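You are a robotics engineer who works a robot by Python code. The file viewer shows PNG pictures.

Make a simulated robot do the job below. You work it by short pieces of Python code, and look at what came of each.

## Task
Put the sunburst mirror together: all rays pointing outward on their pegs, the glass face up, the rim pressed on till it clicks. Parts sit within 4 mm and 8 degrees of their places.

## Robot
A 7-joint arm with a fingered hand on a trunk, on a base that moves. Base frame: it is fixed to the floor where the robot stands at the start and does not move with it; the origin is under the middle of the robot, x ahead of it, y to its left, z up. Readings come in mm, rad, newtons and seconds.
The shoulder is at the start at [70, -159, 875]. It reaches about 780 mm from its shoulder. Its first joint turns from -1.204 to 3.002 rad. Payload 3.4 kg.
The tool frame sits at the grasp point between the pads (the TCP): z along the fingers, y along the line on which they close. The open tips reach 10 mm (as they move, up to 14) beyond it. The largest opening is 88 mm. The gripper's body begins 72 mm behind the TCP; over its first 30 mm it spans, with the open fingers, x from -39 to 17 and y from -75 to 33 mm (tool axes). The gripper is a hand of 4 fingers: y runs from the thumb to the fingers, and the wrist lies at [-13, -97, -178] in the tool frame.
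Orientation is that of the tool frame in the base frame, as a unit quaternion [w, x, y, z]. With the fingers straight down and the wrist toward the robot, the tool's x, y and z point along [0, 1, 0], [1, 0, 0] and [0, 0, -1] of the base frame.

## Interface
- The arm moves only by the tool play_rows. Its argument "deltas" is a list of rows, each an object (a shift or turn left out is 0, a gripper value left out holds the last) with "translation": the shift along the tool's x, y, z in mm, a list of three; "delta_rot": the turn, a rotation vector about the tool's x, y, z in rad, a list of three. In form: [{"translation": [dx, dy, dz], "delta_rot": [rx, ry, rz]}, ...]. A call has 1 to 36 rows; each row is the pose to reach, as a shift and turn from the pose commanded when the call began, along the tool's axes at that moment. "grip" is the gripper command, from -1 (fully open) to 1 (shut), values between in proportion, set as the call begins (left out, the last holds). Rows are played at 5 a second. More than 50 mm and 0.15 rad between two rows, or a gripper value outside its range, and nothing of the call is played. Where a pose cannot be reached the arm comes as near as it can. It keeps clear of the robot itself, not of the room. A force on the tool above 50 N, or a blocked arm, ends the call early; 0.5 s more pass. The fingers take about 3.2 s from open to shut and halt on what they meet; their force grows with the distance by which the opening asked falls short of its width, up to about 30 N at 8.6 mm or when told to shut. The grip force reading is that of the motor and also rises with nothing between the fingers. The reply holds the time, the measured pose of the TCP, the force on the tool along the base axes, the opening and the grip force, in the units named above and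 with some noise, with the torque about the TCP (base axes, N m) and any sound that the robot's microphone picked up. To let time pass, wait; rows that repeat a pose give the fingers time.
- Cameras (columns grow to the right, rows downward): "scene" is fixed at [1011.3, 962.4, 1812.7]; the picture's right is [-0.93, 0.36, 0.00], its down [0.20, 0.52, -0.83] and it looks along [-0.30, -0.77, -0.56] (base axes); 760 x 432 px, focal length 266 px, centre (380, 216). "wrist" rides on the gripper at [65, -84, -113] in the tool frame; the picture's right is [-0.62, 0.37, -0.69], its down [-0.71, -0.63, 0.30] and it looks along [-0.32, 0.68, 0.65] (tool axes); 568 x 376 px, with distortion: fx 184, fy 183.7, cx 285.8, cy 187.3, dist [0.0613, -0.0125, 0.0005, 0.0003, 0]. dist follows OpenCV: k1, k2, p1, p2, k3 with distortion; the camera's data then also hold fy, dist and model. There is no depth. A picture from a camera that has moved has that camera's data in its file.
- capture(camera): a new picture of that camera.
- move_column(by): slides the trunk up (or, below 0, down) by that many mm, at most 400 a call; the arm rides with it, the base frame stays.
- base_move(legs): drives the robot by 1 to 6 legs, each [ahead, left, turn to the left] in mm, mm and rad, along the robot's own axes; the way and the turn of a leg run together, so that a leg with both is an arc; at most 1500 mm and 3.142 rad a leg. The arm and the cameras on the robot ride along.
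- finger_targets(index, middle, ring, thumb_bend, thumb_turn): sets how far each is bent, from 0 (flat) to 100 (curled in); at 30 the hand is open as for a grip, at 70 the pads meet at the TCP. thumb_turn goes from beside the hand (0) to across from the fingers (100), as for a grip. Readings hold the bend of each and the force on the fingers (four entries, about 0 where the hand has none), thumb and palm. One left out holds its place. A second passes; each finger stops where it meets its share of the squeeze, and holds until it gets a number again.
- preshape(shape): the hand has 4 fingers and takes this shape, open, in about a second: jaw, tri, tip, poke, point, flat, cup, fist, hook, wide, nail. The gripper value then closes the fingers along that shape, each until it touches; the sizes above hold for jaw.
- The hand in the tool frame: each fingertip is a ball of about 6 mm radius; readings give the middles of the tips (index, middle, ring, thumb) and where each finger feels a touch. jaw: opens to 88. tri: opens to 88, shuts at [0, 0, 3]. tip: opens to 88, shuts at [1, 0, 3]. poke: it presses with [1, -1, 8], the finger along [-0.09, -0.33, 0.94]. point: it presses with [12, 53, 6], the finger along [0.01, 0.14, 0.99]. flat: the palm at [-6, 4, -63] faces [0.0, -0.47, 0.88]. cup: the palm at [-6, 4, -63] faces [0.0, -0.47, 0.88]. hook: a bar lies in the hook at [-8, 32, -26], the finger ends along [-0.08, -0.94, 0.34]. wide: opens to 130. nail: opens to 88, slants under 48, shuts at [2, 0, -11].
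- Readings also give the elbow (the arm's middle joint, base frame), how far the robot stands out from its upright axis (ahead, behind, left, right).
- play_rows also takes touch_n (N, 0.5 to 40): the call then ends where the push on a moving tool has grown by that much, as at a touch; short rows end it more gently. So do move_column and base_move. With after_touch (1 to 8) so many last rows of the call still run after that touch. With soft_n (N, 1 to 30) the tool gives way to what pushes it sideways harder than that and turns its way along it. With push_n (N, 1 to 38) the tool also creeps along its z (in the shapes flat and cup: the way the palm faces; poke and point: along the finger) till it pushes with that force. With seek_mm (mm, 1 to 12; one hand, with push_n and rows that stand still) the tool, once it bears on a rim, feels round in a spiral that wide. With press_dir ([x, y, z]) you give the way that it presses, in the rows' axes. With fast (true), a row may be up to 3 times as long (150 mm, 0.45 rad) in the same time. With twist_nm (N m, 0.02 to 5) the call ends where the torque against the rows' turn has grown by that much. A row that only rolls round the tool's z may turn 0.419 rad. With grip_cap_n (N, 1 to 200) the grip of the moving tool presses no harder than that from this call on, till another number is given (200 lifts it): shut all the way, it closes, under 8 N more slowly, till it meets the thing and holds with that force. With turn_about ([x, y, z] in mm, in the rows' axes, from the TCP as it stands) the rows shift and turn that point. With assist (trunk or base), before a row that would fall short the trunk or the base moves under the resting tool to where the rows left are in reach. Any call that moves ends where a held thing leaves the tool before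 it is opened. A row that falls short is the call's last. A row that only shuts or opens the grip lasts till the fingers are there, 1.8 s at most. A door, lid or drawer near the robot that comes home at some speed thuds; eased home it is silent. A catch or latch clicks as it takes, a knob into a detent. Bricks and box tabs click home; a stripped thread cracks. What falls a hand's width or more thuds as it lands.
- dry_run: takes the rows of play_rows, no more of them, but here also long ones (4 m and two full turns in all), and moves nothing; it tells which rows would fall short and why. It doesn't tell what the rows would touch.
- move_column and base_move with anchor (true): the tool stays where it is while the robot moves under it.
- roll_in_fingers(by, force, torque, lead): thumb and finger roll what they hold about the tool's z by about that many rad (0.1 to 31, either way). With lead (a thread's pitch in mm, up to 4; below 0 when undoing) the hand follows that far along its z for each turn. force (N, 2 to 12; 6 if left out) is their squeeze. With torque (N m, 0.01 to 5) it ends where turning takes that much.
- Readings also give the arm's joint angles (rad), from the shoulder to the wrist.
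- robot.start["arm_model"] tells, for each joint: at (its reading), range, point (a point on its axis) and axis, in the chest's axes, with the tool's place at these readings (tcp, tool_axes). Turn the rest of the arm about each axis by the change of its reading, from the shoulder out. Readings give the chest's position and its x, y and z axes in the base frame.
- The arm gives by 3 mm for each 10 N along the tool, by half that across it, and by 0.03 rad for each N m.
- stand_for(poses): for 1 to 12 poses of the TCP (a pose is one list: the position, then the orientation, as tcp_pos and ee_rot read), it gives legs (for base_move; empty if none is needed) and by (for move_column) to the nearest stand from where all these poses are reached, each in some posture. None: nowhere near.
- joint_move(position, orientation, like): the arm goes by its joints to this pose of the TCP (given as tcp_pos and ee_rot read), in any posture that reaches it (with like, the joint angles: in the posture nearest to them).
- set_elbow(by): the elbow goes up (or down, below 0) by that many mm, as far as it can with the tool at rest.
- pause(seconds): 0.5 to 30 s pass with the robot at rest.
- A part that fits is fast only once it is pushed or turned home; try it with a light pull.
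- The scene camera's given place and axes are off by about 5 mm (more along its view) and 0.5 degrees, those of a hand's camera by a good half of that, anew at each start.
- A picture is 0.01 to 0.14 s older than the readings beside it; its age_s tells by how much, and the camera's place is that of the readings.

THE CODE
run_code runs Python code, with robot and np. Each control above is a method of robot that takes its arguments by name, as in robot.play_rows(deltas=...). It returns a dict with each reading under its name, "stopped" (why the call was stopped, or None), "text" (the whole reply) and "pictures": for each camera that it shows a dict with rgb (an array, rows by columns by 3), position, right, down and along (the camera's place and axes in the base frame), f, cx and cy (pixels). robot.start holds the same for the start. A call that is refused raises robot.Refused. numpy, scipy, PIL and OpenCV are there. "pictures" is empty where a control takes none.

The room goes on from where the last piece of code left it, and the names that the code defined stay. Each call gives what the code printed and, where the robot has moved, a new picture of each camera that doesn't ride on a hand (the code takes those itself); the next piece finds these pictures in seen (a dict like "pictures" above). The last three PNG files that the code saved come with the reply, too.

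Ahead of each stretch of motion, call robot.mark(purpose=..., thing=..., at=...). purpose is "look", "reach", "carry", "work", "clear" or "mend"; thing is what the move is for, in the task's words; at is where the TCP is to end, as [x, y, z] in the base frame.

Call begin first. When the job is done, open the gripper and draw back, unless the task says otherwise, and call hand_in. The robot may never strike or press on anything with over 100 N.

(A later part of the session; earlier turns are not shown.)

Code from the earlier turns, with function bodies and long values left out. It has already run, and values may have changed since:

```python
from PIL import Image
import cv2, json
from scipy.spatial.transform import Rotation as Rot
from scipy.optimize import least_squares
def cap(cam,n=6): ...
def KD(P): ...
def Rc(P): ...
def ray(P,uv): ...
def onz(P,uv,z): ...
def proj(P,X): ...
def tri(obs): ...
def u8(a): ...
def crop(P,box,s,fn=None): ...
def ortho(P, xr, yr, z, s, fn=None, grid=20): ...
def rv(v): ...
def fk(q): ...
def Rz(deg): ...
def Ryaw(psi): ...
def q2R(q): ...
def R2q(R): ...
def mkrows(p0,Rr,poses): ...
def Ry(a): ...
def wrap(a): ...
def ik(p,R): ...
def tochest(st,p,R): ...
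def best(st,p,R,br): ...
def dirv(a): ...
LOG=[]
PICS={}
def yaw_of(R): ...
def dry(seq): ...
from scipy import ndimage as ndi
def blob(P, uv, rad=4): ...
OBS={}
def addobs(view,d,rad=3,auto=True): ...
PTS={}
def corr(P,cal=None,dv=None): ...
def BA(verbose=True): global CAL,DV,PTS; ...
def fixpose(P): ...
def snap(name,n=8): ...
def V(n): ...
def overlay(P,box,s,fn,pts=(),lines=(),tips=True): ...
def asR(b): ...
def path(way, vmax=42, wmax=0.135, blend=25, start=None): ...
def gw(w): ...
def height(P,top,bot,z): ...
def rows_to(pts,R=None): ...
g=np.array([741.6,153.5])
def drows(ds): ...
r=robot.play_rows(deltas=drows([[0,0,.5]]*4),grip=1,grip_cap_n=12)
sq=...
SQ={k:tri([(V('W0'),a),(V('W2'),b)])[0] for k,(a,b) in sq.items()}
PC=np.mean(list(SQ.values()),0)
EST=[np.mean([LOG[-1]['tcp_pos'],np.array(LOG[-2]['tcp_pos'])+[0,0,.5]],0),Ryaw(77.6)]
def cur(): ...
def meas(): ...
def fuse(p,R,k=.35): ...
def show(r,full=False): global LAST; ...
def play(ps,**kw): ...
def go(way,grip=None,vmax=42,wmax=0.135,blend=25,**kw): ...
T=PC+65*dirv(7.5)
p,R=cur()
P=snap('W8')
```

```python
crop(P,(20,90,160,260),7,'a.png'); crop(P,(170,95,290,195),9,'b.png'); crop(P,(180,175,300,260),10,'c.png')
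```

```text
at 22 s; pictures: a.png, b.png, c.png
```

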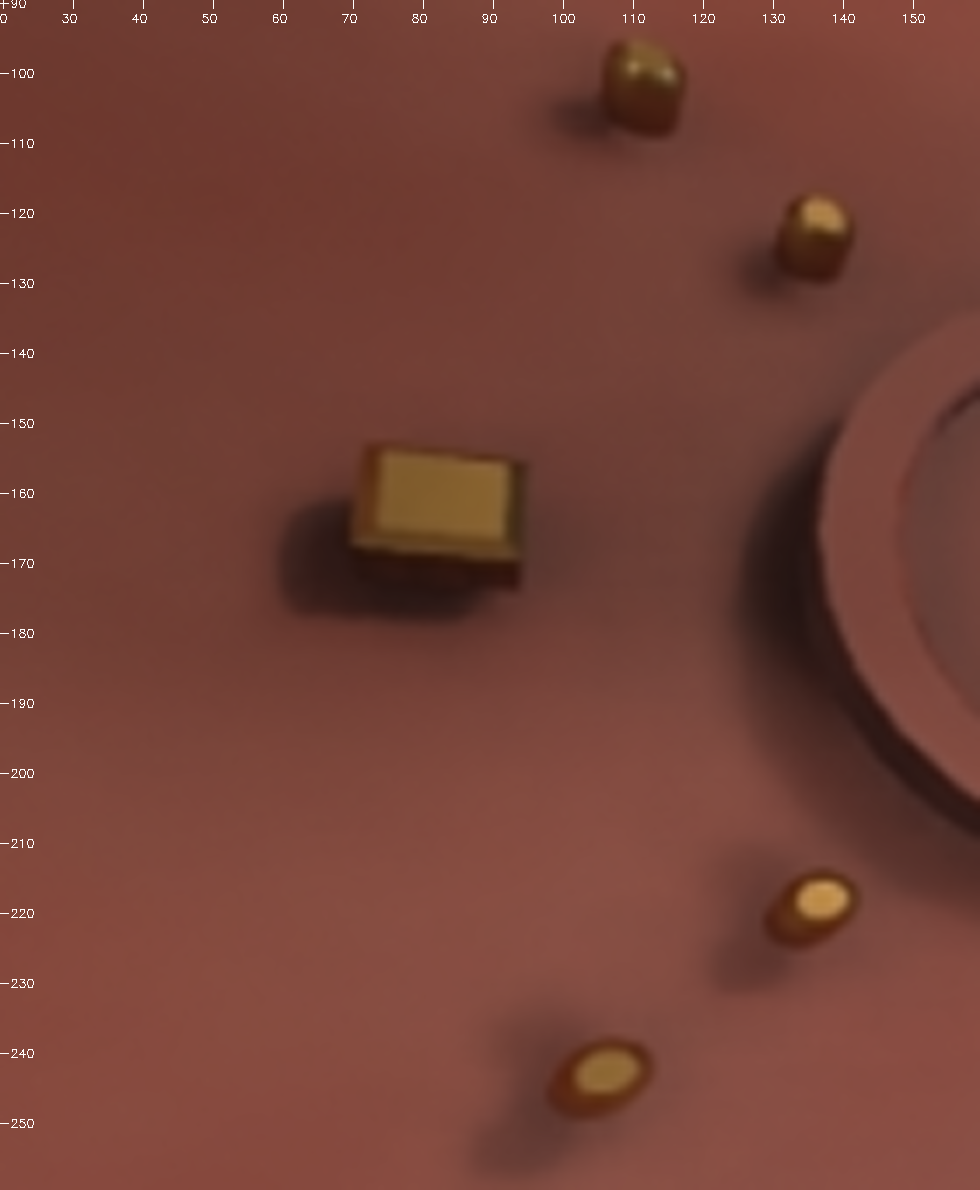

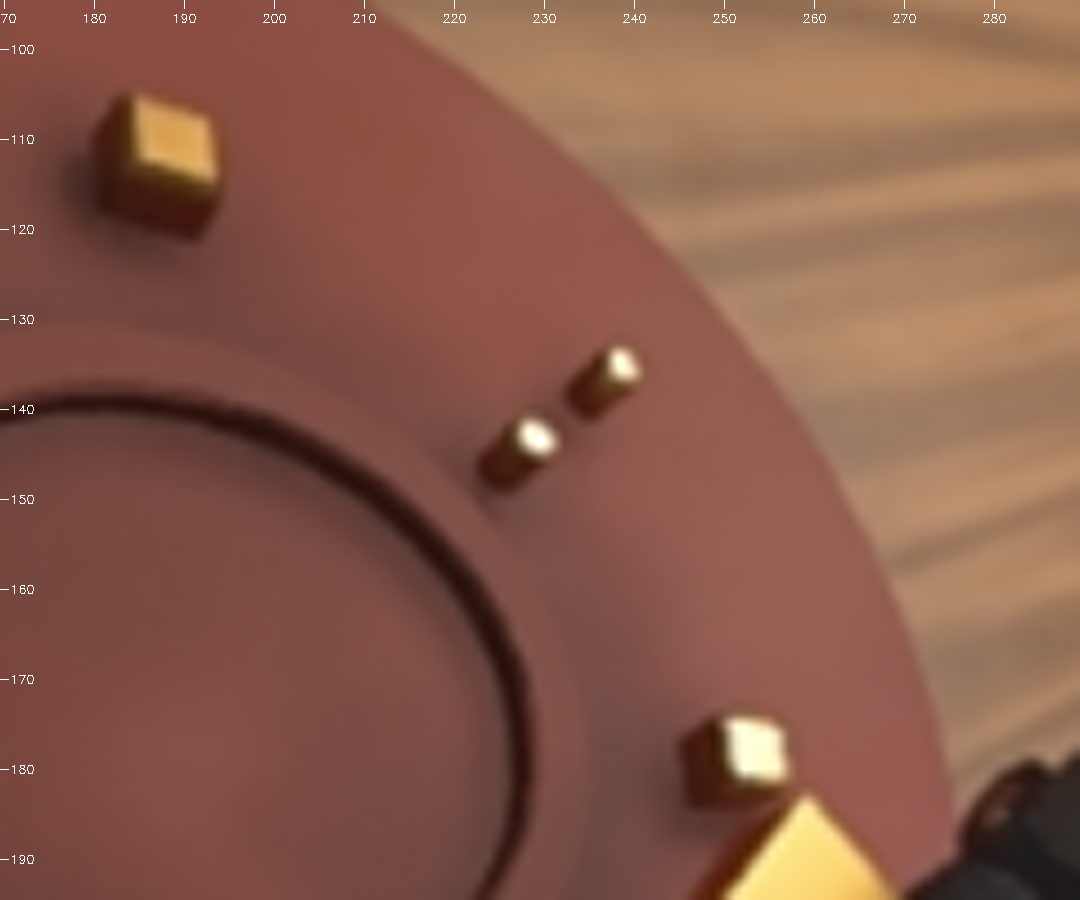

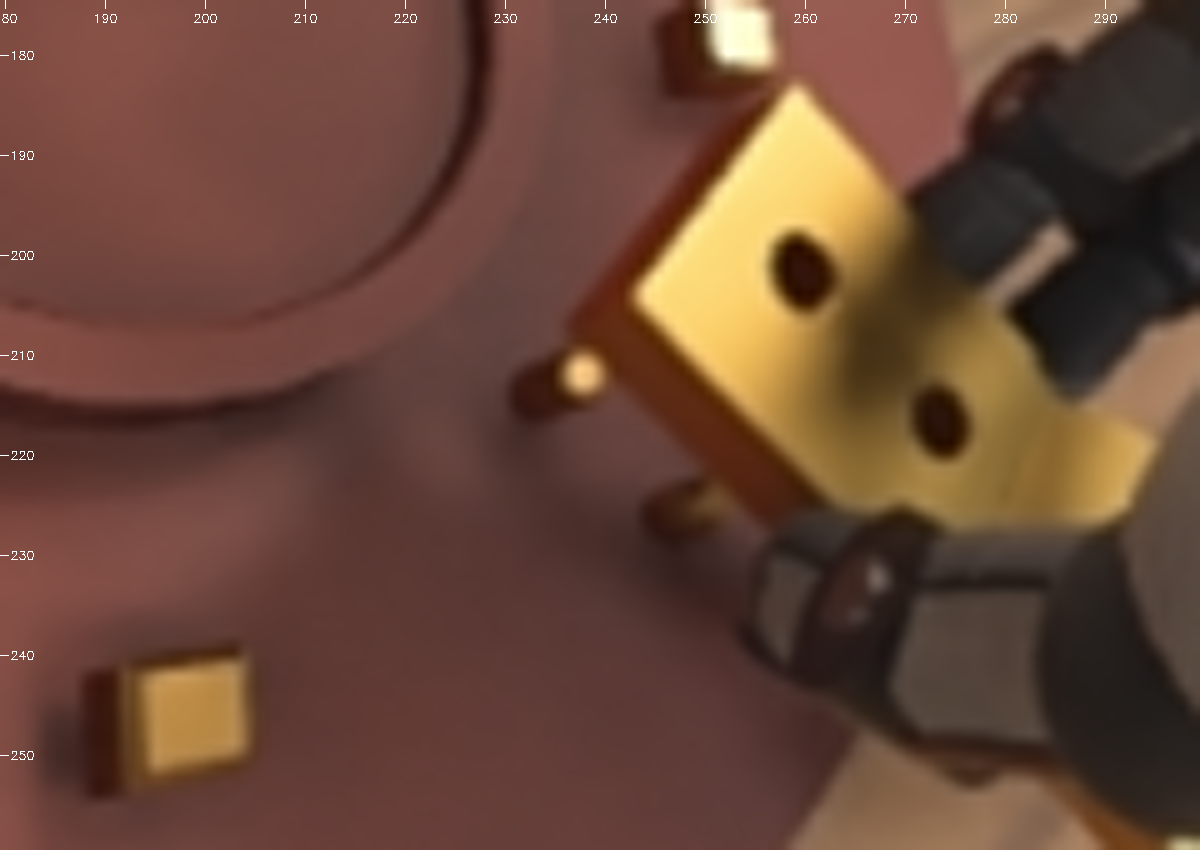

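```python
def bblob(P,uv,rad=4,ch=1):
    Q=dict(P); Q['rgb']=255-P['rgb'][...,[ch,ch,ch]]; return blob(Q,uv,rad)
peg8={('a',0):(237.7,211.8),('a',2):(229.1,143.1),('b',2):(238.6,135),('a',4):(137,120.1),('b',4):(112.3,98.3),('a',6):(136.9,218),('b',6):(106.2,242.5),('s',1):(253.5,177.8),('s',3):(189,110),('s',5):(82.9,160.5),('s',7):(198.9,246)}
for k in peg8:
    if k[0]!='s' and k!=('b',4): b=bblob(P,peg8[k],4); print(k,b-peg8[k]); peg8[k]=b
GEO=dict(a=49.5,b=67.5,s=58.5,dz=0)
def pegpt(k,G=None):
    G=G or GEO; return G[k[0]]*dirv(45*k[1])+[0,0,G['dz'] if k[0]=='s' else 0]
PA=7.4; PC=np.array([752.9,-156.3,868.5])
def pegW(k,G=None): return PC+Rz(PA)@pegpt(k,G)
def f(x):
    G=dict(a=x[6],b=x[7],s=58.6,dz=x[8]); return (proj(corr(P,None,x[:6]),[pegW(k,G) for k in peg8])-list(peg8.values())).ravel()
s=least_squares(f,np.r_[np.zeros(6),49.5,67.5,0]); print(s.x,s.fun, np.sqrt(np.diag(np.linalg.inv(s.jac.T@s.jac)))*.15)
addobs('W6',{'L3b':(309.7,157.3)},3); addobs('W5',{'L3b':(294.5,168.3)},2)
print(proj(V('W6'),PTS['S1'])); crop(PICS['W6'],(320,250,400,330),8,'a.png')
P8=corr(P,None,s.x[:6]); print(height(P8,(237.7,211.8),(233.3,213.8),868.5), height(P8,(106.2,242.5),(103.7,244.8),868.5))
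ortho(P8,(640,870),(-270,-40),868.5,4.5,'b.png',10)
```

```text
('a', 0) [0.19 0.09]
('a', 2) [0.04 0.02]
('b', 2) [0.13 0.07]
('a', 4) [0.09 0.13]
('a', 6) [ 0.12 -0.01]
('b', 6) [0.03 0.18]
[ 0.22  1.99 -3.   -2.06 -0.08 -8.15 49.63 67.4   0.01] [-0.07  0.03  0.05 -0.04  0.    0.06 -0.02  0.24 -0.18 -0.24 -0.1   0.07  0.14 -0.2   0.22  0.17  0.04  0.1  -0.02  0.04  0.01 -0.08] [0.34 0.3  0.28 2.07 2.08 0.6  0.07 0.07 0.15]
[[356.92 299.84]]
(array([ 801.96, -149.93,  868.5 ]), np.float64(860.500000000005), np.float64(0.1656977671926505)) (array([ 761.54, -223.19,  868.5 ]), np.float64(854.4000000000036), np.float64(0.6758930509972382))
at 22 s; pictures: a.png, b.png
```

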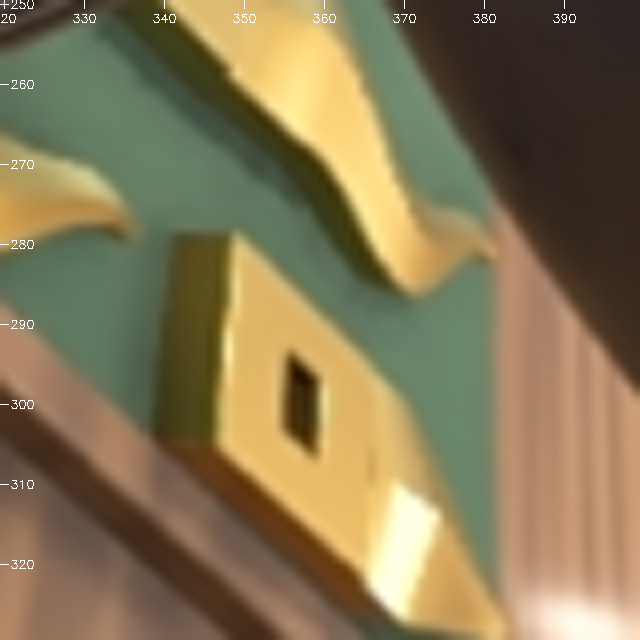

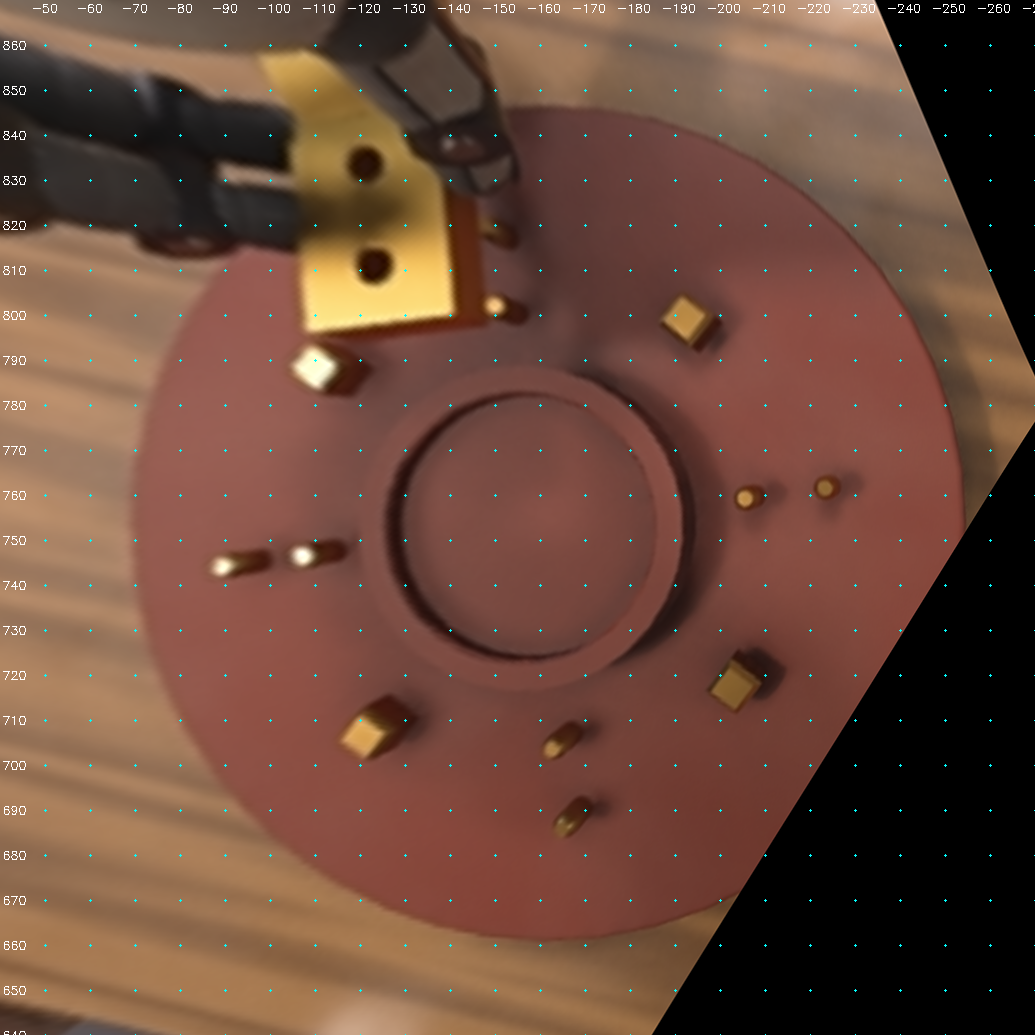

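```python
GEO=dict(a=50,b=68,s=59,dz=0)
addobs('W6',{'S1':(357.2,300)},7); addobs('W5',{'S1':(336,300)},7); BA()
def platepose(P,obs,tilt=2.):
    def f(x): return np.r_[(proj(corr(P,None,x),[pegW(k) for k in obs])-list(obs.values())).ravel()/.2,x[3:5]/tilt,x[:3]/3,x[5]/10]
    s=least_squares(f,np.zeros(6),loss='soft_l1',f_scale=2); print('plate dv',s.x,'res',s.fun[:-6]*.2)
    Q=corr(P,None,s.x); C=corr(P); Rd=Rc(Q)@Rc(C).T; Q['tR']=Rd@P['tR']; Q['tp']=Q['position']+Rd@(P['tp']-C['position']); return Q
P8=platepose(PICS['W8'],peg8)
P6=V('W6'); hcam=P6['position'][2]-(PTS['L1a'][2]+PTS['L1b'][2])/2; print('cam above ray top',hcam, 'cam above tcp',corr(PICS['W6'])['position'][2]-PICS['W6']['tp'][2])
for n in('W6','W7','W8'):
    P=corr(PICS[n]); a=blob(P,(259.5,202),6); b=blob(P,(273.5,216.7),6); X=onz(P,[a,b],P['position'][2]-hcam); print(n,a,b,(X-P['tp'])@P['tR'],np.linalg.norm(X[0]-X[1]))
for dh in(0,.5,1):
    X=onz(P8,[a,b],P8['position'][2]-hcam-dh); print(dh,np.array([pegW(('a',0)),pegW(('b',0))])-X)
```

```text
cal [ 1.53  2.87  0.38 -2.63 -2.28  3.28] sd [2.3  1.33 2.18 2.56 3.05 2.83] rms px 0.2579693940894304
W0 [-0.01 -0.16  0.02 -0.31 -0.16 -0.57]
W1 [-0.42  0.19  0.04  0.39  0.83 -0.29]
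W2 [ 0.32 -0.08  0.11 -0.16 -0.71 -0.16]
W3 [-0.26  0.03 -0.29  0.05  0.46 -0.49]
W4 [-0.06 -0.05 -0.25 -0.08  0.01  0.12]
W5 [ 0.17 -0.58  0.08 -0.9   0.14  1.8 ]
W6 [ 0.25  0.68  0.28  0.8  -0.24 -0.46]
L1a [724.09 157.76 869.3 ]
L1b [741.73 153.92 869.09]
L2a [835.13 181.22 868.98]
L2b [852.87 178.49 869.24]
L3a [765.47 233.6  868.95]
L3b [768.22 251.23 869.15]
S1 [877.22 127.4  868.86]
plate dv [ 0.43  1.09 -2.   -0.48 -0.02 -8.09] res [-0.05  0.02  0.03 -0.01  0.01  0.06  0.01  0.24 -0.29 -0.36 -0.05  0.03  0.   -0.09  0.16  0.18  0.03  0.18  0.11  0.01  0.05 -0.16]
cam above ray top 114.7423629846088 cam above tcp 112.35907742833388
W6 [259.3  201.61] [273.49 216.27] [[18.82  0.69  2.27]
 [ 1.02  0.69  2.38]] 17.800567675746354
W7 [259.76 202.25] [273.71 216.85] [[18.24  0.47  2.12]
 [ 0.65  0.32  2.23]] 17.59058857887206
W8 [264.11 204.55] [270.12 213.24] [[14.16  1.65  1.7 ]
 [ 5.48 -0.11  1.71]] 8.853269800813111
0 [[ -3.52  -1.88 -34.19]
 [  5.5    1.14 -34.19]]
0.5 [[ -3.69  -2.28 -33.69]
 [  5.3    0.75 -33.69]]
1 [[ -3.85  -2.68 -33.19]
 [  5.1    0.35 -33.19]]
at 22 s; pictures: none, as the robot has not moved
```

```python
def blob(P,uv,rad=4,ch=0,sign=1):
    g=np.log(P['rgb'][...,ch]+60.)*sign; c=np.array(uv,float); an=np.linspace(0,2*np.pi,36,endpoint=False); rs=np.arange(0.3,rad+1.2,.1)
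    u,v=int(c[0]),int(c[1]); x0,y0=max(u-20,0),max(v-20,0); g=g[y0:v+21,x0:u+21]
    for it in range(4):
        X=c[0]+np.cos(an)[:,None]*rs; Y=c[1]+np.sin(an)[:,None]*rs
        pr=ndi.map_coordinates(g,[Y-y0,X-x0],order=3,mode='nearest'); d=ndi.gaussian_filter1d(pr,3,axis=1,order=1,mode='nearest'); r=rs[d.argmax(1)]
        r=ndi.median_filter(r,3,mode='wrap')
        M=cv2.moments(np.c_[c[0]+np.cos(an)*r,c[1]+np.sin(an)*r].astype(np.float32)); c=np.array([M['m10'],M['m01']])/M['m00']
    return c
def bblob(P,uv,rad=4): return blob(P,uv,rad,1,-1)
for (v,k),uv in OBS.items():
    if v in('W5','W6'):
        n=blob(PICS[v],proj(V(v),PTS[k])[0],7 if k=='S1' else 3 if k=='L3b' else 5); print(v,k,uv,n,proj(V(v),PTS[k])); OBS[v,k]=n
BA()
P8=platepose(PICS['W8'],peg8)
P6=V('W6'); hcam=P6['position'][2]-(PTS['L1a'][2]+PTS['L1b'][2])/2; print('cam above ray top',hcam)
for n in('W6','W7','W8'):
    P=corr(PICS[n]); a=blob(P,(259.5,202),5); b=blob(P,(273.5,216.7),5); X=onz(P,[a,b],P['position'][2]-hcam); print(n,a,b,(X-P['tp'])@P['tR'],np.linalg.norm(X[0]-X[1]))
for dh in(0,.5,1):
    X=onz(P8,[a,b],P8['position'][2]-hcam-dh); print(dh,np.array([pegW(('a',0)),pegW(('b',0))])-X)
```

```text
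W5 L1a [241.87 212.08] [241.88 212.07] [[242.09 212.22]]
W5 L1b [255.34 225.05] [255.34 225.1 ] [[255.43 225.18]]
W5 S1 [335.95 300.78] [336.   301.01] [[335.93 300.84]]
W6 L1a [259.29 201.61] [259.32 201.6 ] [[259.21 201.48]]
W6 L1b [273.49 216.27] [273.53 216.43] [[273.5  216.31]]
W6 L3b [309.8  157.47] [309.71 157.24] [[309.99 157.62]]
W5 L3b [296.49 170.6 ] [294.51 168.46] [[294.97 169.02]]
W6 S1 [357.19 299.94] [357.16 299.99] [[357.18 299.88]]
cal [ 1.61  2.96  0.42 -2.64 -1.97  2.97] sd [2.3  1.33 2.18 2.56 3.02 2.83] rms px 0.04267495107356264
W0 [ 0.06 -0.14  0.12 -0.32 -0.36 -0.37]
W1 [-0.46  0.19  0.02  0.39  0.91 -0.05]
W2 [ 0.29 -0.09  0.1  -0.16 -0.62  0.08]
W3 [-0.39 -0.08 -0.22 -0.16  0.63 -0.17]
W4 [-0.2  -0.16 -0.17 -0.29  0.18  0.47]
W5 [ 0.46 -0.37 -0.33 -0.15 -0.23  0.28]
W6 [ 0.23  0.72  0.49  0.45 -0.19 -0.53]
L1a [724.03 157.41 870.05]
L1b [741.65 153.56 869.78]
L2a [834.91 180.91 869.47]
L2b [852.62 178.18 869.78]
L3a [765.33 233.2  869.4 ]
L3b [767.67 250.94 869.55]
S1 [876.99 127.17 869.3 ]
plate dv [ 0.26  1.06 -2.01 -0.55  0.11 -8.23] res [-0.06  0.02  0.02 -0.01  0.01  0.06  0.01  0.23 -0.29 -0.37 -0.05  0.03  0.01 -0.08  0.16  0.19  0.03  0.17  0.11  0.01  0.05 -0.15]
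cam above ray top 114.23276630366286
W6 [259.32 201.61] [273.52 216.43] [[18.82  0.36  1.76]
 [ 1.    0.26  1.87]] 17.811574892879623
W7 [259.78 202.29] [273.83 216.96] [[18.22  0.11  1.62]
 [ 0.59 -0.    1.72]] 17.626009856718508
W8 [259.77 201.77] [273.57 216.73] [[18.64  0.14  1.19]
 [ 1.18 -0.41  1.2 ]] 17.466507012947776
0 [[  0.92   0.2  -34.69]
 [  1.38   0.97 -34.69]]
0.5 [[  0.77  -0.19 -34.19]
 [  1.16   0.57 -34.19]]
1 [[  0.63  -0.58 -33.69]
 [  0.94   0.17 -33.69]]
at 22 s; pictures: none, as the robot has not moved
```

```python
a=np.hstack([crop(PICS[n],(230,175,345,290),5) for n in('W6','W7','W8')]); Image.fromarray(a).save('a.png')
a=np.vstack([crop(PICS[n],(280,250,345,290),10) for n in('W6','W7','W8')]); Image.fromarray(a).save('b.png')
ortho(V('W2'),(700,870),(105,185),865,6,'c.png',10)
```

```text
at 22 s; pictures: a.png, b.png, c.png
```

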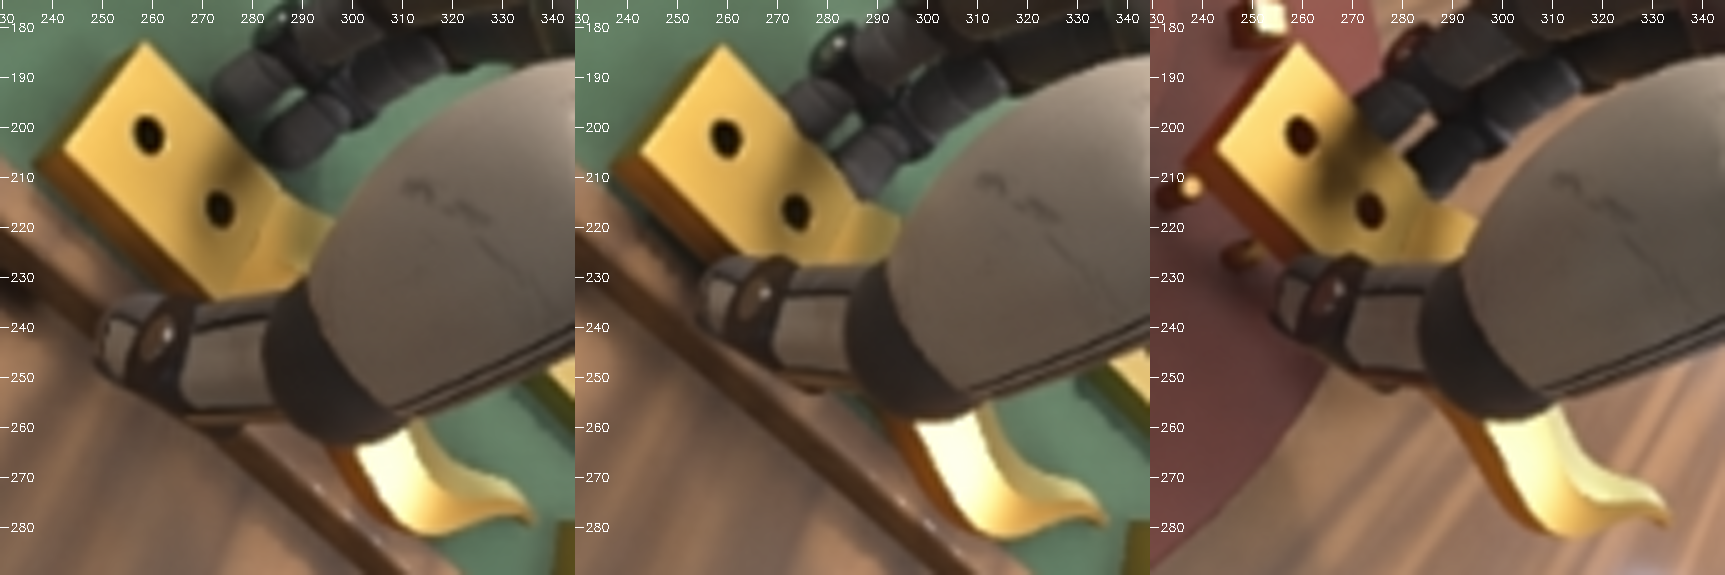

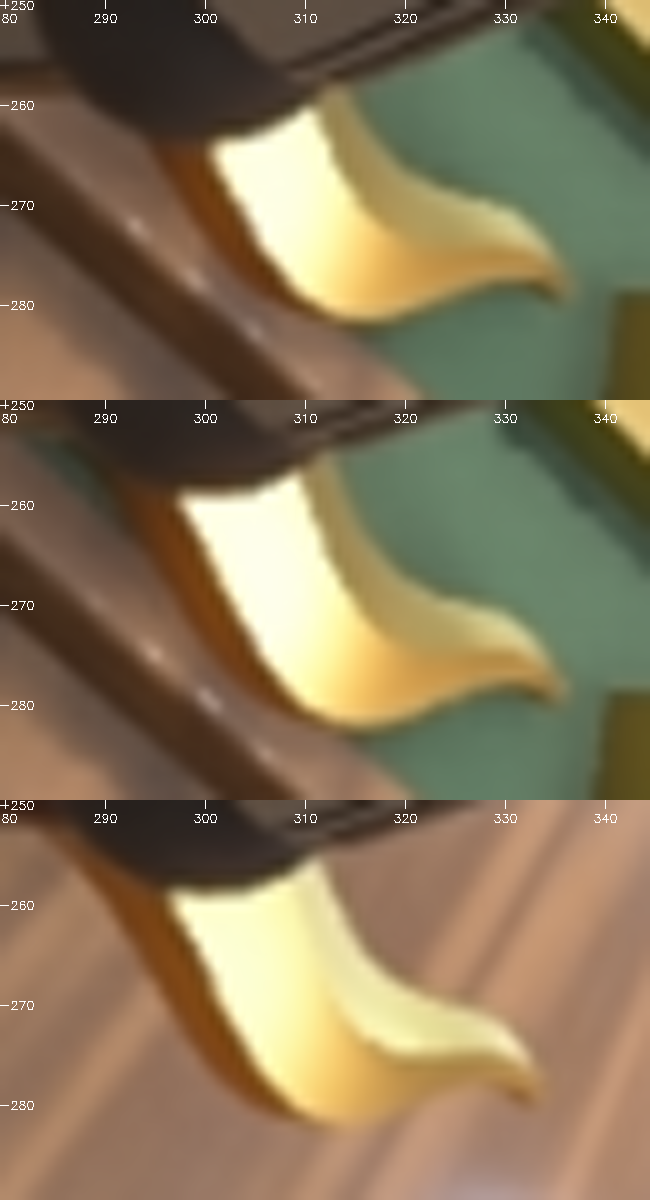

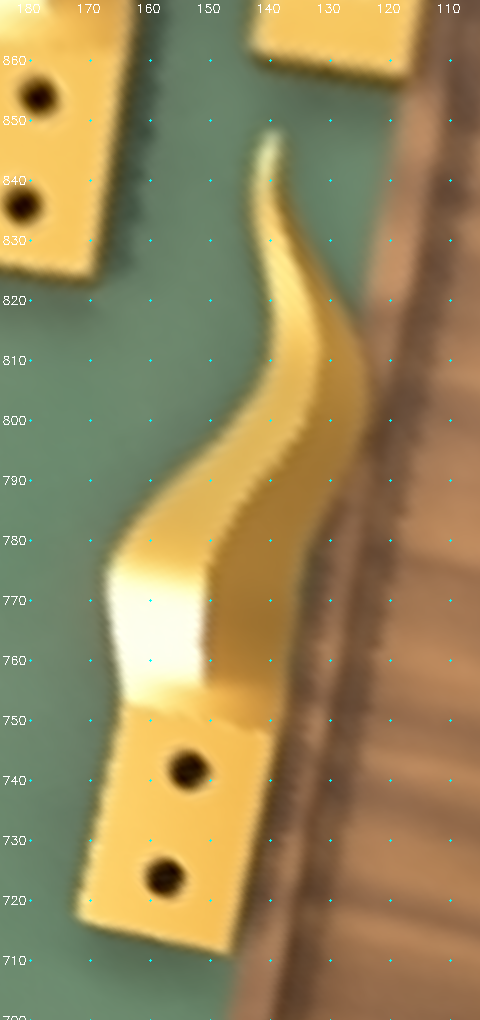

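```python
P6=V('W6'); zt=P6['position'][2]-hcam
A6,B6=onz(P6,[(259.32,201.61),(273.52,216.43)],zt); th=np.degrees(np.arctan2(*(B6-A6)[1::-1])); toR=lambda X:Rz(th).T@(X-B6)
LM={'a':toR(A6),'b':toR(B6),'cl':toR(onz(P6,(258.7,182.3),zt)),'cr':toR(onz(P6,(242,204.2),zt)),'tip':toR(onz(P6,(336.2,278.2),zt-7))}; print(th,LM)
def raypose(P,M,obs,h0,guess_yaw,g=np.zeros(3),hs=.3):
    # pose of the ray (origin: hole b or the square hole, top face) in P's frame; h0 = camera height over the gripped point
    k0='b' if 'b' in obs else 'h'; X0=onz(P,obs[k0],P['position'][2]-h0)
    def pose(x): return X0+x[:3],Rz(guess_yaw)@rv(x[3:])
    def f(x):
        t,R=pose(x); return np.r_[np.concatenate([(proj(P,t+R@M[k])[0]-obs[k])/(.12 if k in 'abh' else .3) for k in obs]),((t+R@g)[2]-X0[2])/hs,x[3]/.015,x[4]/.05]
    s=least_squares(f,np.zeros(6)); t,R=pose(s.x); print('ray',t,'roll,pitch,dyaw',np.degrees(s.x[3:]),'res',s.fun); return t,R
t,R=raypose(P8,LM,{'a':(259.77,201.77),'b':(273.57,216.73),'cl':(259.2,182.4),'cr':(242.4,204.2),'tip':(333.4,278.9)},hcam+.6,PA)
for k in 'ab': print(pegW((k,0))-(t+R@(LM[k]-[0,0,9])))
```

```text
-12.958392776319696 {'a': array([-17.82,  -0.  ,   0.  ]), 'b': array([0., 0., 0.]), 'cl': array([-27.98,  13.28,   0.  ]), 'cr': array([-27.8 , -12.89,   0.  ]), 'tip': array([105.64,   9.16,  -7.  ])}
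ray [ 819.23 -148.11  902.57] roll,pitch,dyaw [-0.3   2.04 -1.06] res [-0.23 -0.26 -0.43  0.6   0.65 -0.49  0.66 -0.12  0.4  -0.29 -0.08 -0.35  0.71]
[  1.26   0.29 -25.71]
[  1.42   0.65 -25.07]
at 22 s; pictures: none, as the robot has not moved
```

```python
def goal(Pv,t,R,slot,dz,level=True):
    # TCP pose (in my command frame) that puts the ray's underside dz above the peg tops
    k=('b',slot) if slot%2==0 else ('s',slot); Rg=Rz(PA+45*slot)
    D=Rg@R.T
    if not level: D=rv([0,0,Rot.from_matrix(D).as_rotvec()[2]])
    ref=np.array([-9. if slot%2==0 else 0,0,-9]); tgt=pegW(('s',slot))+[0,0,dz]
    d=tgt+D@(Pv['tp']-(t+R@ref))-Pv['tp']; p,Rr=cur(); print('move',d,np.degrees(Rot.from_matrix(D).as_rotvec()))
    return p+d,D@Rr
g=goal(P8,t,R,0,4)
go([g],vmax=12)
P=snap('W9'); overlay(corr(P),(70,80,350,290),4,'a.png',pts=[pegW(k) for k in peg8],tips=False)
```

```text
move [  1.04   0.56 -21.04] [ 0.56 -1.99  1.06]
{'t': 23.1, 'tcp_pos': [819.7, -146.6, 885.0], 'wrist_force': [0.2, 0.3, 0.0], 'ft_torque': [0.01, -0.01, 0.04], 'width': 20.7, 'grasp_force': 11.7, 'finger forces': [5.3, 5.7, 0.0, 0.0, 11.1, 0.0], 'touch': [[7.1, 11.5, 3.4], [-7.1, 11.9, 3.4], None, [-0.5, -13.4, 2.1]], 'joint angles': [1.698, 0.883, 0.951, 1.087, -0.586, -1.353, -2.033]}
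est [ 819.23 -147.19  883.8 ] yaw 98.5 innov [0.72 0.91 1.85] [-3.6  -3.03 -2.2 ]
at 23 s; pictures: scene, a.png
```

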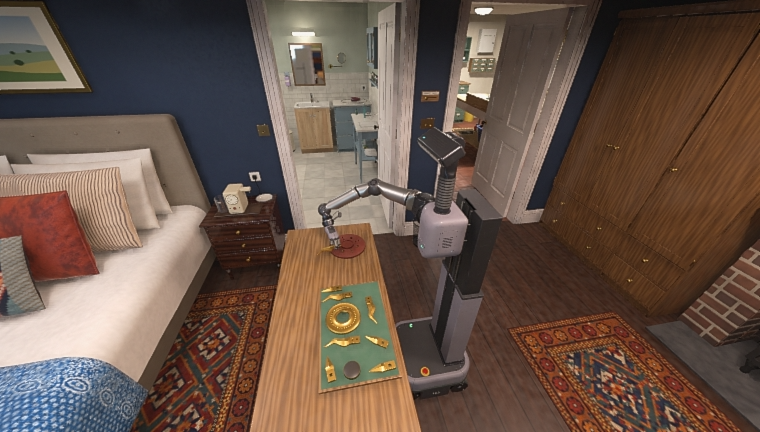

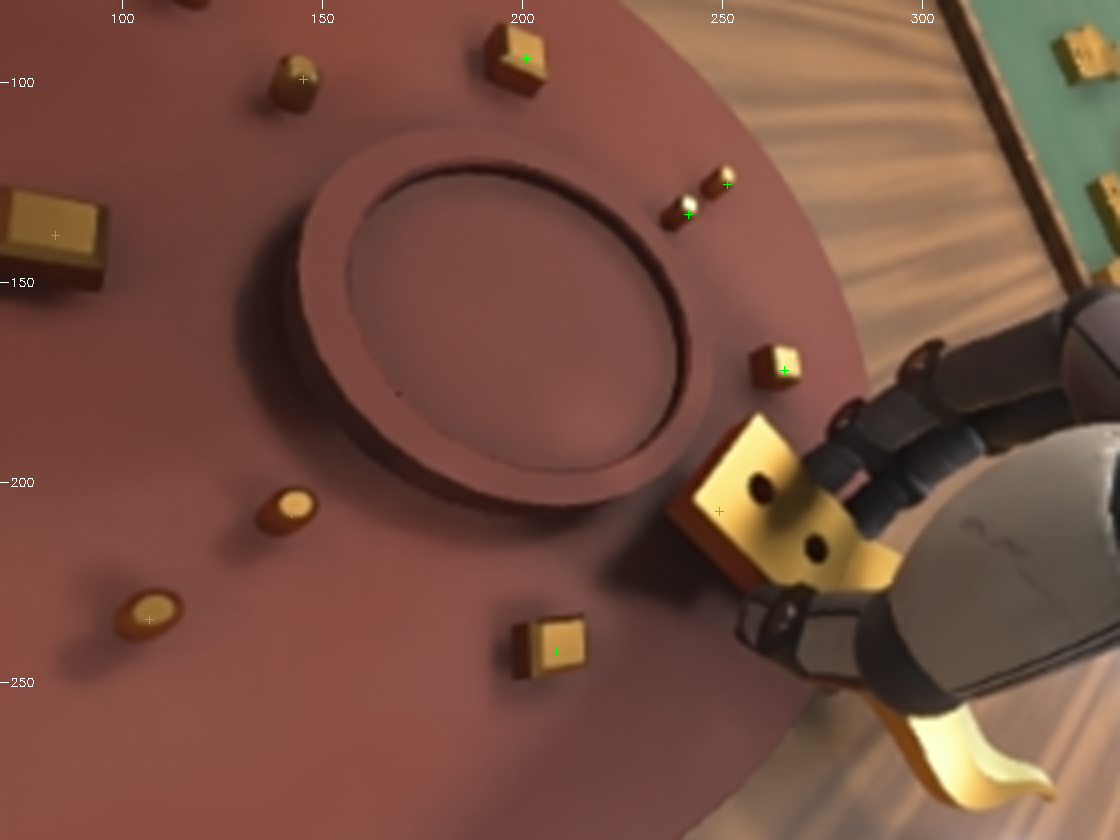

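```python
def circ(r): a=np.linspace(0,2*np.pi,24,endpoint=False); n=np.c_[np.cos(a),np.sin(a),0*a]; return r*n,n
def sqr(h):
    p=[];n=[]
    for k in range(4):
        for u in np.linspace(-.75,.75,6): p.append(Rz(90*k)@[h,u*h,0]); n.append(dirv(90*k))
    return np.array(p),np.array(n)
def fitshape(P,X,R,shape,sign=1,rng=3.,e=.45):
    if 'sp' not in P: P['sp']=ndi.spline_filter(P['rgb'][...,1],3)
    pts,nr=shape; c=np.zeros(3)
    for rg,st in((rng,.3),(.3,.05)):
        g=np.arange(-rg,rg+1e-6,st); S=c+np.array([(a,b,0) for a in g for b in g]); I=[]
        for sg in(-1,1):
            uv=proj(P,X+((S[:,None]+pts+sg*e*nr).reshape(-1,3))@R.T); I.append(ndi.map_coordinates(P['sp'],[uv[:,1],uv[:,0]],order=3,prefilter=False,mode='nearest').reshape(len(S),-1))
        d=sign*(I[0]-I[1]); sc=(np.sign(d)*(np.sqrt(np.abs(d)+4)-2)).mean(1); c=S[sc.argmax()]
    return proj(P,X+R@c)[0],sc.max(),R@c
ALLP=[(k,i) for i in(0,2,4,6) for k in 'ab']+[('s',i) for i in(1,3,5,7)]
def findplate(P,skip,rng=3.5,thr=2.):
    Q=corr(P)
    for it in range(2):
        obs={}
        for k in ALLP:
            uv=proj(Q,pegW(k))[0]
            if k[1] in skip or k in skip or not(12<uv[0]<556 and 10<uv[1]<366): continue
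            uv,sc,c=fitshape(Q,pegW(k),Rz(PA+45*k[1]),sqr(3.65) if k[0]=='s' else circ(1.7),1,rng if it==0 else 1.2)
            if it: print(k,'%.1f'%sc,c[:2],end='; ')
            if sc>thr: obs[k]=uv
        Q=platepose(P,obs)
    Q['obs']=obs; return Q
_=findplate(PICS['W8'],[('b',0)])
P9=findplate(PICS['W9'],[0])
ob={'a':blob(P9,(259.77,201.77),5),'b':blob(P9,(273.57,216.73),5),'tip':(333.2,278.9)}; print(ob)
t,R=raypose(P9,LM,ob,(P9['position']-(P9['position']+Rc(P9)@Rc(P8).T@(t-P8['position'])))[2],PA)
g=goal(P9,t,R,0,0)
```

```text
plate dv [ 0.37  0.96 -2.01 -0.01  0.94 -8.22] res [ 0.01 -0.    0.13  0.05  0.02  0.06  0.    0.13 -0.33 -0.77 -0.01 -0.01  0.1  -0.09  0.1   0.21  0.03  0.18  0.08  0.16 -0.17 -0.14]
('a', 0) 7.1 [0. 0.]; ('a', 2) 7.9 [-0.09 -0.06]; ('b', 2) 7.2 [-0.06  0.04]; ('a', 4) 5.5 [-0.11  0.09]; ('b', 4) 3.4 [ 0.53 -0.18]; ('a', 6) 7.4 [ 0. -0.]; ('b', 6) 5.5 [ 0.01 -0.05]; ('s', 1) 7.0 [-0.26  0.07]; ('s', 3) 5.6 [-0.19  0.08]; ('s', 5) 3.8 [-0.11  0.02]; ('s', 7) 5.7 [0.14 0.02]; plate dv [ 0.37  0.96 -2.02 -0.01  0.92 -8.22] res [-0.   -0.01  0.1   0.04  0.01  0.04 -0.01  0.15 -0.37 -0.8  -0.01 -0.02  0.08 -0.09  0.11  0.22  0.08  0.19  0.11  0.15 -0.15 -0.12]
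plate dv [ 0.67 -0.74 -1.67  0.08  2.17 -6.27] res [ 0.04  0.18  0.21  0.16 -0.02 -0.07 -0.32 -2.13  0.   -0.05  0.06 -0.06  0.03  0.09 -0.03  0.18  0.2   0.35 -0.2  -0.1 ]
('a', 2) 8.0 [-0.16  0.08]; ('b', 2) 6.3 [-0.19 -0.12]; ('a', 4) 4.4 [ 0.06 -0.04]; ('b', 4) 3.6 [ 1.26 -0.74]; ('a', 6) 8.6 [ 0. -0.]; ('b', 6) 6.2 [ 0.06 -0.04]; ('s', 1) 6.5 [-0.07 -0.01]; ('s', 3) 4.5 [-0.13  0.16]; ('s', 5) 4.0 [-0.18  0.01]; ('s', 7) 5.9 [0.14 0.02]; plate dv [ 0.63 -0.73 -1.67  0.11  1.99 -6.34] res [ 0.05  0.19  0.18  0.14 -0.01 -0.09 -0.35 -2.18 -0.    0.03  0.01 -0.11  0.04  0.07 -0.05  0.19  0.27  0.36 -0.16 -0.11]
{'a': array([259.86, 201.89]), 'b': array([273.6 , 216.77]), 'tip': (333.2, 278.9)}
ray [ 820.01 -147.78  881.38] roll,pitch,dyaw [-0.14  0.19 -0.02] res [ 0.11 -0.75 -0.12  0.85  0.18 -0.28 -0.18 -0.16  0.07]
move [ 0.32  0.24 -3.88] [ 0.16 -0.17  0.02]
at 23 s; pictures: none, as the robot has not moved
```

```python
def insert(g,depth=9.5,touch=4):
    p,R=cur(); zs=[z for z in (2,0.5) if z<p[2]-g[0][2]-.5]+list(np.linspace(-1,-depth,5))
    r=play([(g[0]+[0,0,z],g[1]) for z in zs],touch_n=touch); print('sunk',g[0][2]-EST[0][2]); return r
insert(g)
P=snap('W10'); P10=findplate(P,[0,('b',4)]); overlay(P10,(180,150,350,290),6,'a.png',pts=[pegW((k,0)) for k in 'ab'],tips=False); print(P9['tp']-P10['tp'])
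```

```text
{'stopped': "stopped in row 7: the force on the tool changed by as much as was asked; the commanded pose now lies on the row's line, as far along as the tool got", 't': 25.3, 'tcp_pos': [818.7, -147.5, 873.3], 'wrist_force': [0.6, -0.5, -0.3], 'ft_torque': [0.0, 0.06, 0.02], 'width': 20.7, 'grasp_force': 11.9, 'finger forces': [6.1, 5.3, 0.0, 0.0, 11.4, 0.1], 'touch': [[7.6, 12.2, 3.0], [-6.7, 11.4, 2.4], None, [0.5, -14.0, 2.6]], 'joint angles': [1.674, 0.874, 0.948, 1.075, -0.578, -1.337, -2.051]}
est [ 819.25 -147.14  873.3 ] yaw 98.4 innov [-0.85 -0.55  0.  ] [-5.02  1.19 -1.68]
sunk 6.624021260638983
plate dv [ 0.92  0.13 -1.34  1.93  2.07 -6.84] res [ 0.07  0.21  0.14  0.24 -0.05 -0.38 -0.06  0.06 -0.   -0.06  0.05  0.15 -0.22 -2.33  0.2   0.33 -0.15 -0.09]
('a', 2) 7.5 [-0.21  0.07]; ('b', 2) 6.2 [-0.25 -0.03]; ('a', 4) 4.7 [ 0.22 -0.12]; ('a', 6) 8.9 [-0.01  0.05]; ('b', 6) 6.6 [ 0.06 -0.04]; ('s', 1) 5.9 [-0.15  0.05]; ('s', 3) 4.0 [ 1.19 -0.92]; ('s', 5) 4.0 [-0.15  0.05]; ('s', 7) 5.9 [0.1  0.05]; plate dv [ 0.89  0.12 -1.34  2.    1.99 -7.02] res [ 0.08  0.24  0.15  0.23 -0.09 -0.36 -0.07  0.09  0.04 -0.14  0.05  0.16 -0.16 -1.64  0.15  0.36 -0.15 -0.05]
[ 0.68 -0.12 11.19]
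at 25 s; pictures: scene, a.png
```

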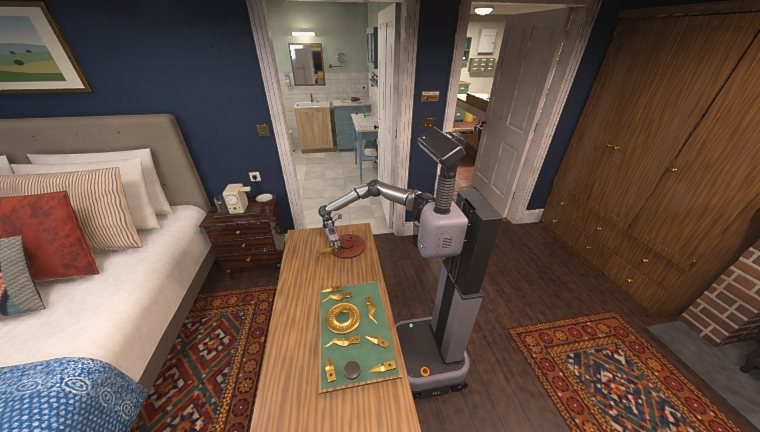

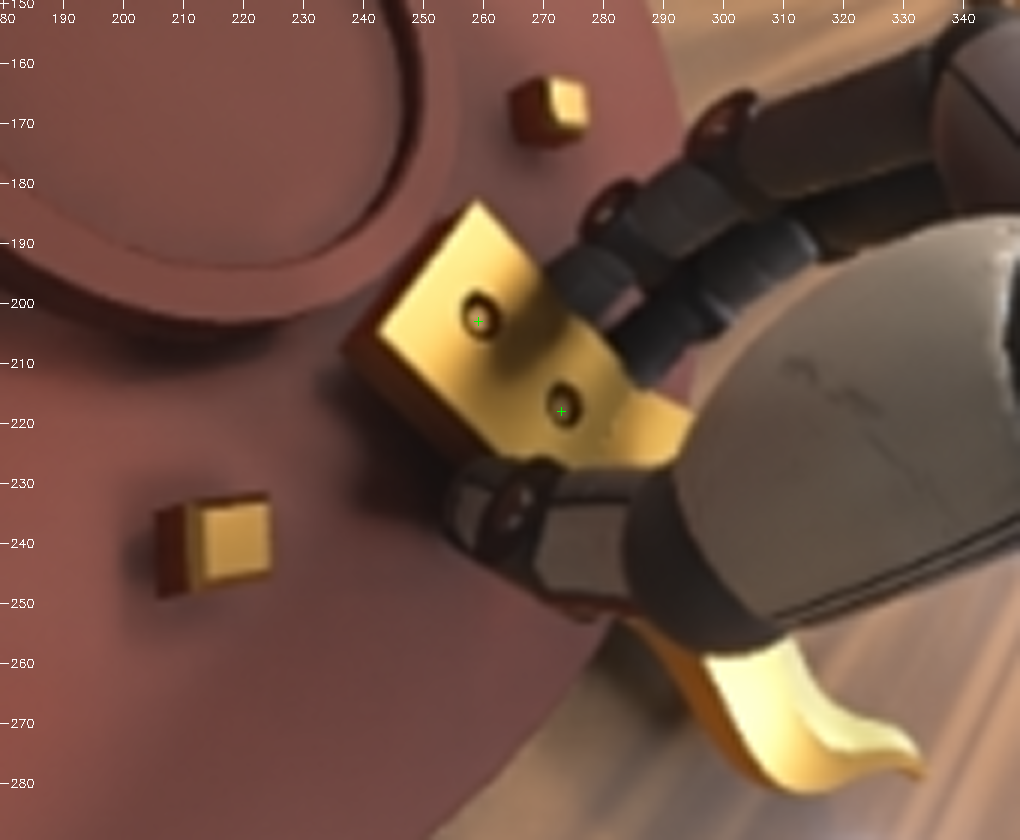

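```python
print(height(P10,(242.3,204.5),(236,207.3),870.2))
X=pegW(('s',7))+Rz(PA+315)@[4.5,-4.5,0]; print([(z,proj(P10,X-[0,0,z])[0]) for z in(7,8,9,10)])
robot.mark(purpose='work',thing='first long ray',at=(cur()[0]-[0,0,1]).tolist())
p,R=cur(); play([(p,R)]*4,push_n=7)
P=snap('W11'); P11=findplate(P,[0,('b',4),('s',3)]); overlay(P11,(180,150,350,290),6,'a.png',pts=[pegW((k,0)) for k in 'ab'],tips=False); print(P10['tp']-P11['tp'])
```

```text
(array([ 793.35, -164.41,  870.2 ]), np.float64(861.6000000000049), np.float64(0.3240504840191903))
[(7, array([207.03, 249.08])), (8, array([206.31, 249.2 ])), (9, array([205.6 , 249.31])), (10, array([204.9 , 249.43]))]
{'t': 26.4, 'tcp_pos': [818.6, -147.4, 873.1], 'wrist_force': [0.9, 1.0, 7.1], 'mean force': [0.51, -0.95, 5.31], 'ft_torque': [0.0, 0.07, -0.01], 'width': 20.7, 'grasp_force': 12.3, 'finger forces': [9.4, 5.1, 0.0, 0.1, 14.4, 0.1], 'touch': [[9.1, 12.7, 5.1], [-6.8, 11.7, 2.7], None, [1.4, -15.5, 4.1]], 'joint angles': [1.67, 0.873, 0.949, 1.07, -0.576, -1.335, -2.054]}
est [ 819.03 -147.23  873.1 ] yaw 98.4 innov [-0.65 -0.26  0.  ] [-4.86 -1.42 -1.05]
plate dv [ 0.78  0.18 -1.34  1.72  1.11 -7.47] res [-0.02  0.11  0.19  0.04 -0.14 -0.58 -0.09  0.1   0.09 -0.08  0.09  0.08  0.09  0.22 -0.16 -0.08]
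('a', 2) 7.8 [-0.06  0.09]; ('b', 2) 6.3 [-0.07 -0.21]; ('a', 4) 4.5 [ 0.32 -0.16]; ('a', 6) 9.1 [-0.06  0.04]; ('b', 6) 6.5 [ 0.06 -0.04]; ('s', 1) 6.1 [-0.1  -0.05]; ('s', 5) 4.0 [-0.11  0.02]; ('s', 7) 5.9 [0.1  0.05]; plate dv [ 0.76  0.18 -1.35  1.78  1.03 -7.57] res [-0.02  0.09  0.16  0.01 -0.17 -0.57 -0.01  0.16  0.01 -0.13  0.08  0.07  0.13  0.24 -0.15 -0.04]
[ 0.07 -0.1   0.19]
at 26 s; pictures: scene, a.png
```

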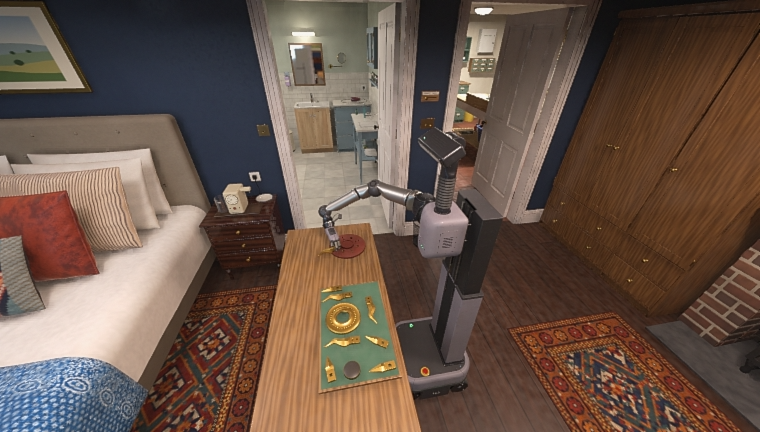

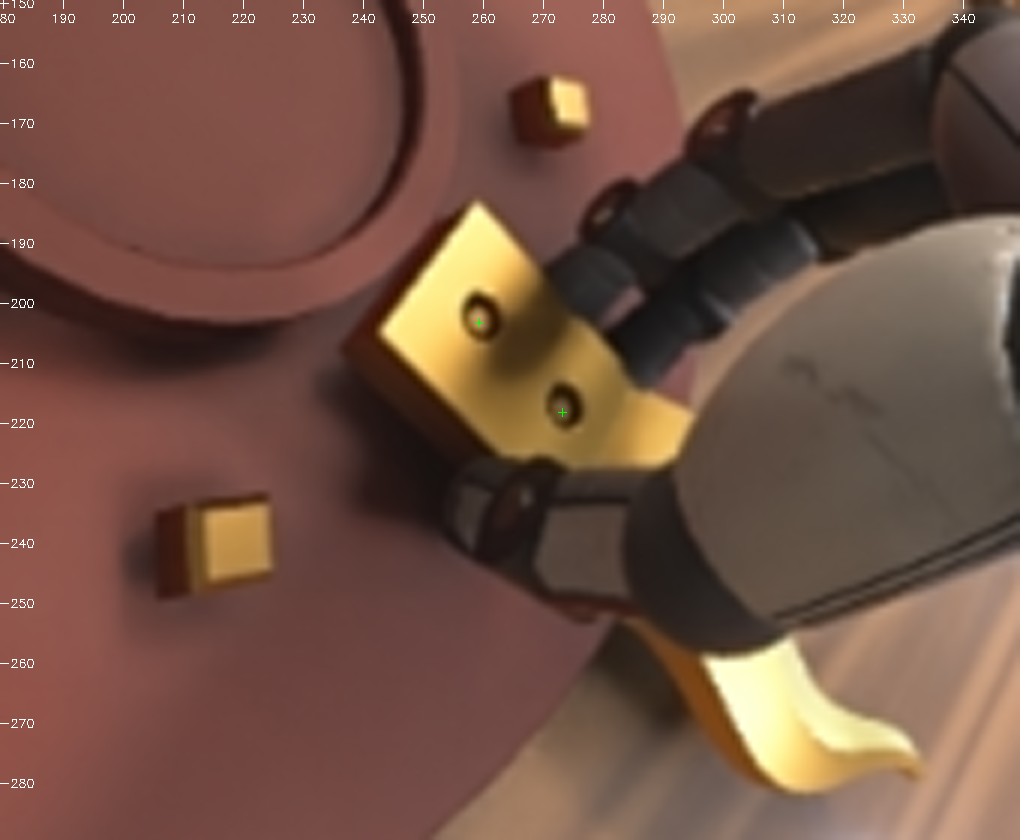

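```python
tip,e=tri([(V('W2'),(184.5,183.7)),(V('W4'),(301.7,309.8)),(V('W0'),(241,96.2))]); print(tip,e)
thS=np.degrees(np.arctan2(*(tip-PTS['S1'])[1::-1])); print(thS,Rz(thS).T@(tip-PTS['S1']))
c=onz(V('W6'),[(349,278.5),(346.7,304.5)],PTS['S1'][2]); print((c-PTS['S1'])@Rz(thS))
def release_and_go(way,w=34,hold=4,lift=45,**kw):
    p,R=cur(); p1=p+[0,0,1.2]
    return play([(p1,R)]*hold+path([(p1+[0,0,lift],R)]+way,start=(p1,R),**kw),grip=gw(w))
G=PTS['S1']+7*dirv(thS)
robot.mark(purpose='clear',thing='first long ray',at=(cur()[0]+[0,0,20]).tolist())
p,R=cur(); EST[0][2]-=2; play([(p,R)]*4+[(p+[0,0,6],R),(p+[0,0,20],R)],grip=gw(34))
P=snap('W12'); P12=findplate(P,[0,('b',4),('s',3)]); overlay(P12,(180,150,350,290),6,'b.png',pts=[pegW((k,0)) for k in 'ab'],tips=False)
robot.mark(purpose='reach',thing='first short ray',at=[G[0],G[1],872])
go([(p+[0,10,52],97),([G[0],G[1]-10,922],thS+90),([G[0],G[1],893],thS+90)])
P=snap('W13'); overlay(corr(P),(190,150,360,300),6,'a.png',pts=[PTS['S1'],PTS['L2a'],PTS['L2b']])
```

```text
[951.76 114.52 860.89] [array([0.38, 0.  ]), array([-0.29,  0.49]), array([-0.29, -0.36])]
-9.60152009034368 [75.82  0.   -8.41]
[[-18.67  12.97   0.  ]
 [-18.62 -12.28   0.  ]]
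{'t': 28.3, 'tcp_pos': [817.9, -148.4, 891.6], 'wrist_force': [0.2, 0.5, -0.3], 'ft_torque': [0.02, -0.02, -0.02], 'width': 34.7, 'grasp_force': 0.0, 'finger forces': [0.1, 0.0, 0.0, 0.1, 0.0, 0.1], 'joint angles': [1.723, 0.894, 0.941, 1.105, -0.585, -1.358, -2.025]}
est [ 818.63 -147.64  892.58] yaw 98.4 innov [-1.13 -1.17 -1.5 ] [-1.07  1.29 -0.59]
plate dv [ 0.44  0.17 -1.59  0.79 -0.16 -8.63] res [ 0.01  0.06  0.1  -0.02 -0.01  0.    0.04  0.02  0.05 -0.1   0.07 -0.02 -0.1   0.08 -0.11 -0.  ]
('a', 2) 7.8 [-0.05 -0.01]; ('b', 2) 6.8 [-0.03 -0.16]; ('a', 4) 5.4 [-0. -0.]; ('a', 6) 8.0 [ 0. -0.]; ('b', 6) 6.0 [ 0.01 -0.05]; ('s', 1) 6.3 [ 0.01 -0.07]; ('s', 5) 4.0 [-0.01  0.07]; ('s', 7) 5.4 [0.1  0.05]; plate dv [ 0.46  0.16 -1.61  0.88 -0.03 -8.53] res [ 0.05  0.06  0.12 -0.    0.02  0.01  0.01  0.01  0.11 -0.07  0.04 -0.03 -0.14  0.07 -0.14 -0.04]
{'t': 31.0, 'tcp_pos': [883.9, 127.2, 896.5], 'wrist_force': [0.3, -0.4, -0.5], 'ft_torque': [0.02, 0.06, 0.01], 'width': 34.7, 'grasp_force': 0.1, 'finger forces': [0.1, 0.1, 0.0, 0.0, 0.0, 0.0], 'joint angles': [1.794, 0.45, 0.929, 1.433, -0.564, -0.705, -1.232]}
est [883.9  126.42 894.23] yaw 80.5 innov [0.  1.2 3.5] [ 1.66 -4.15  3.45]
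at 31 s; pictures: scene, b.png, a.png
```

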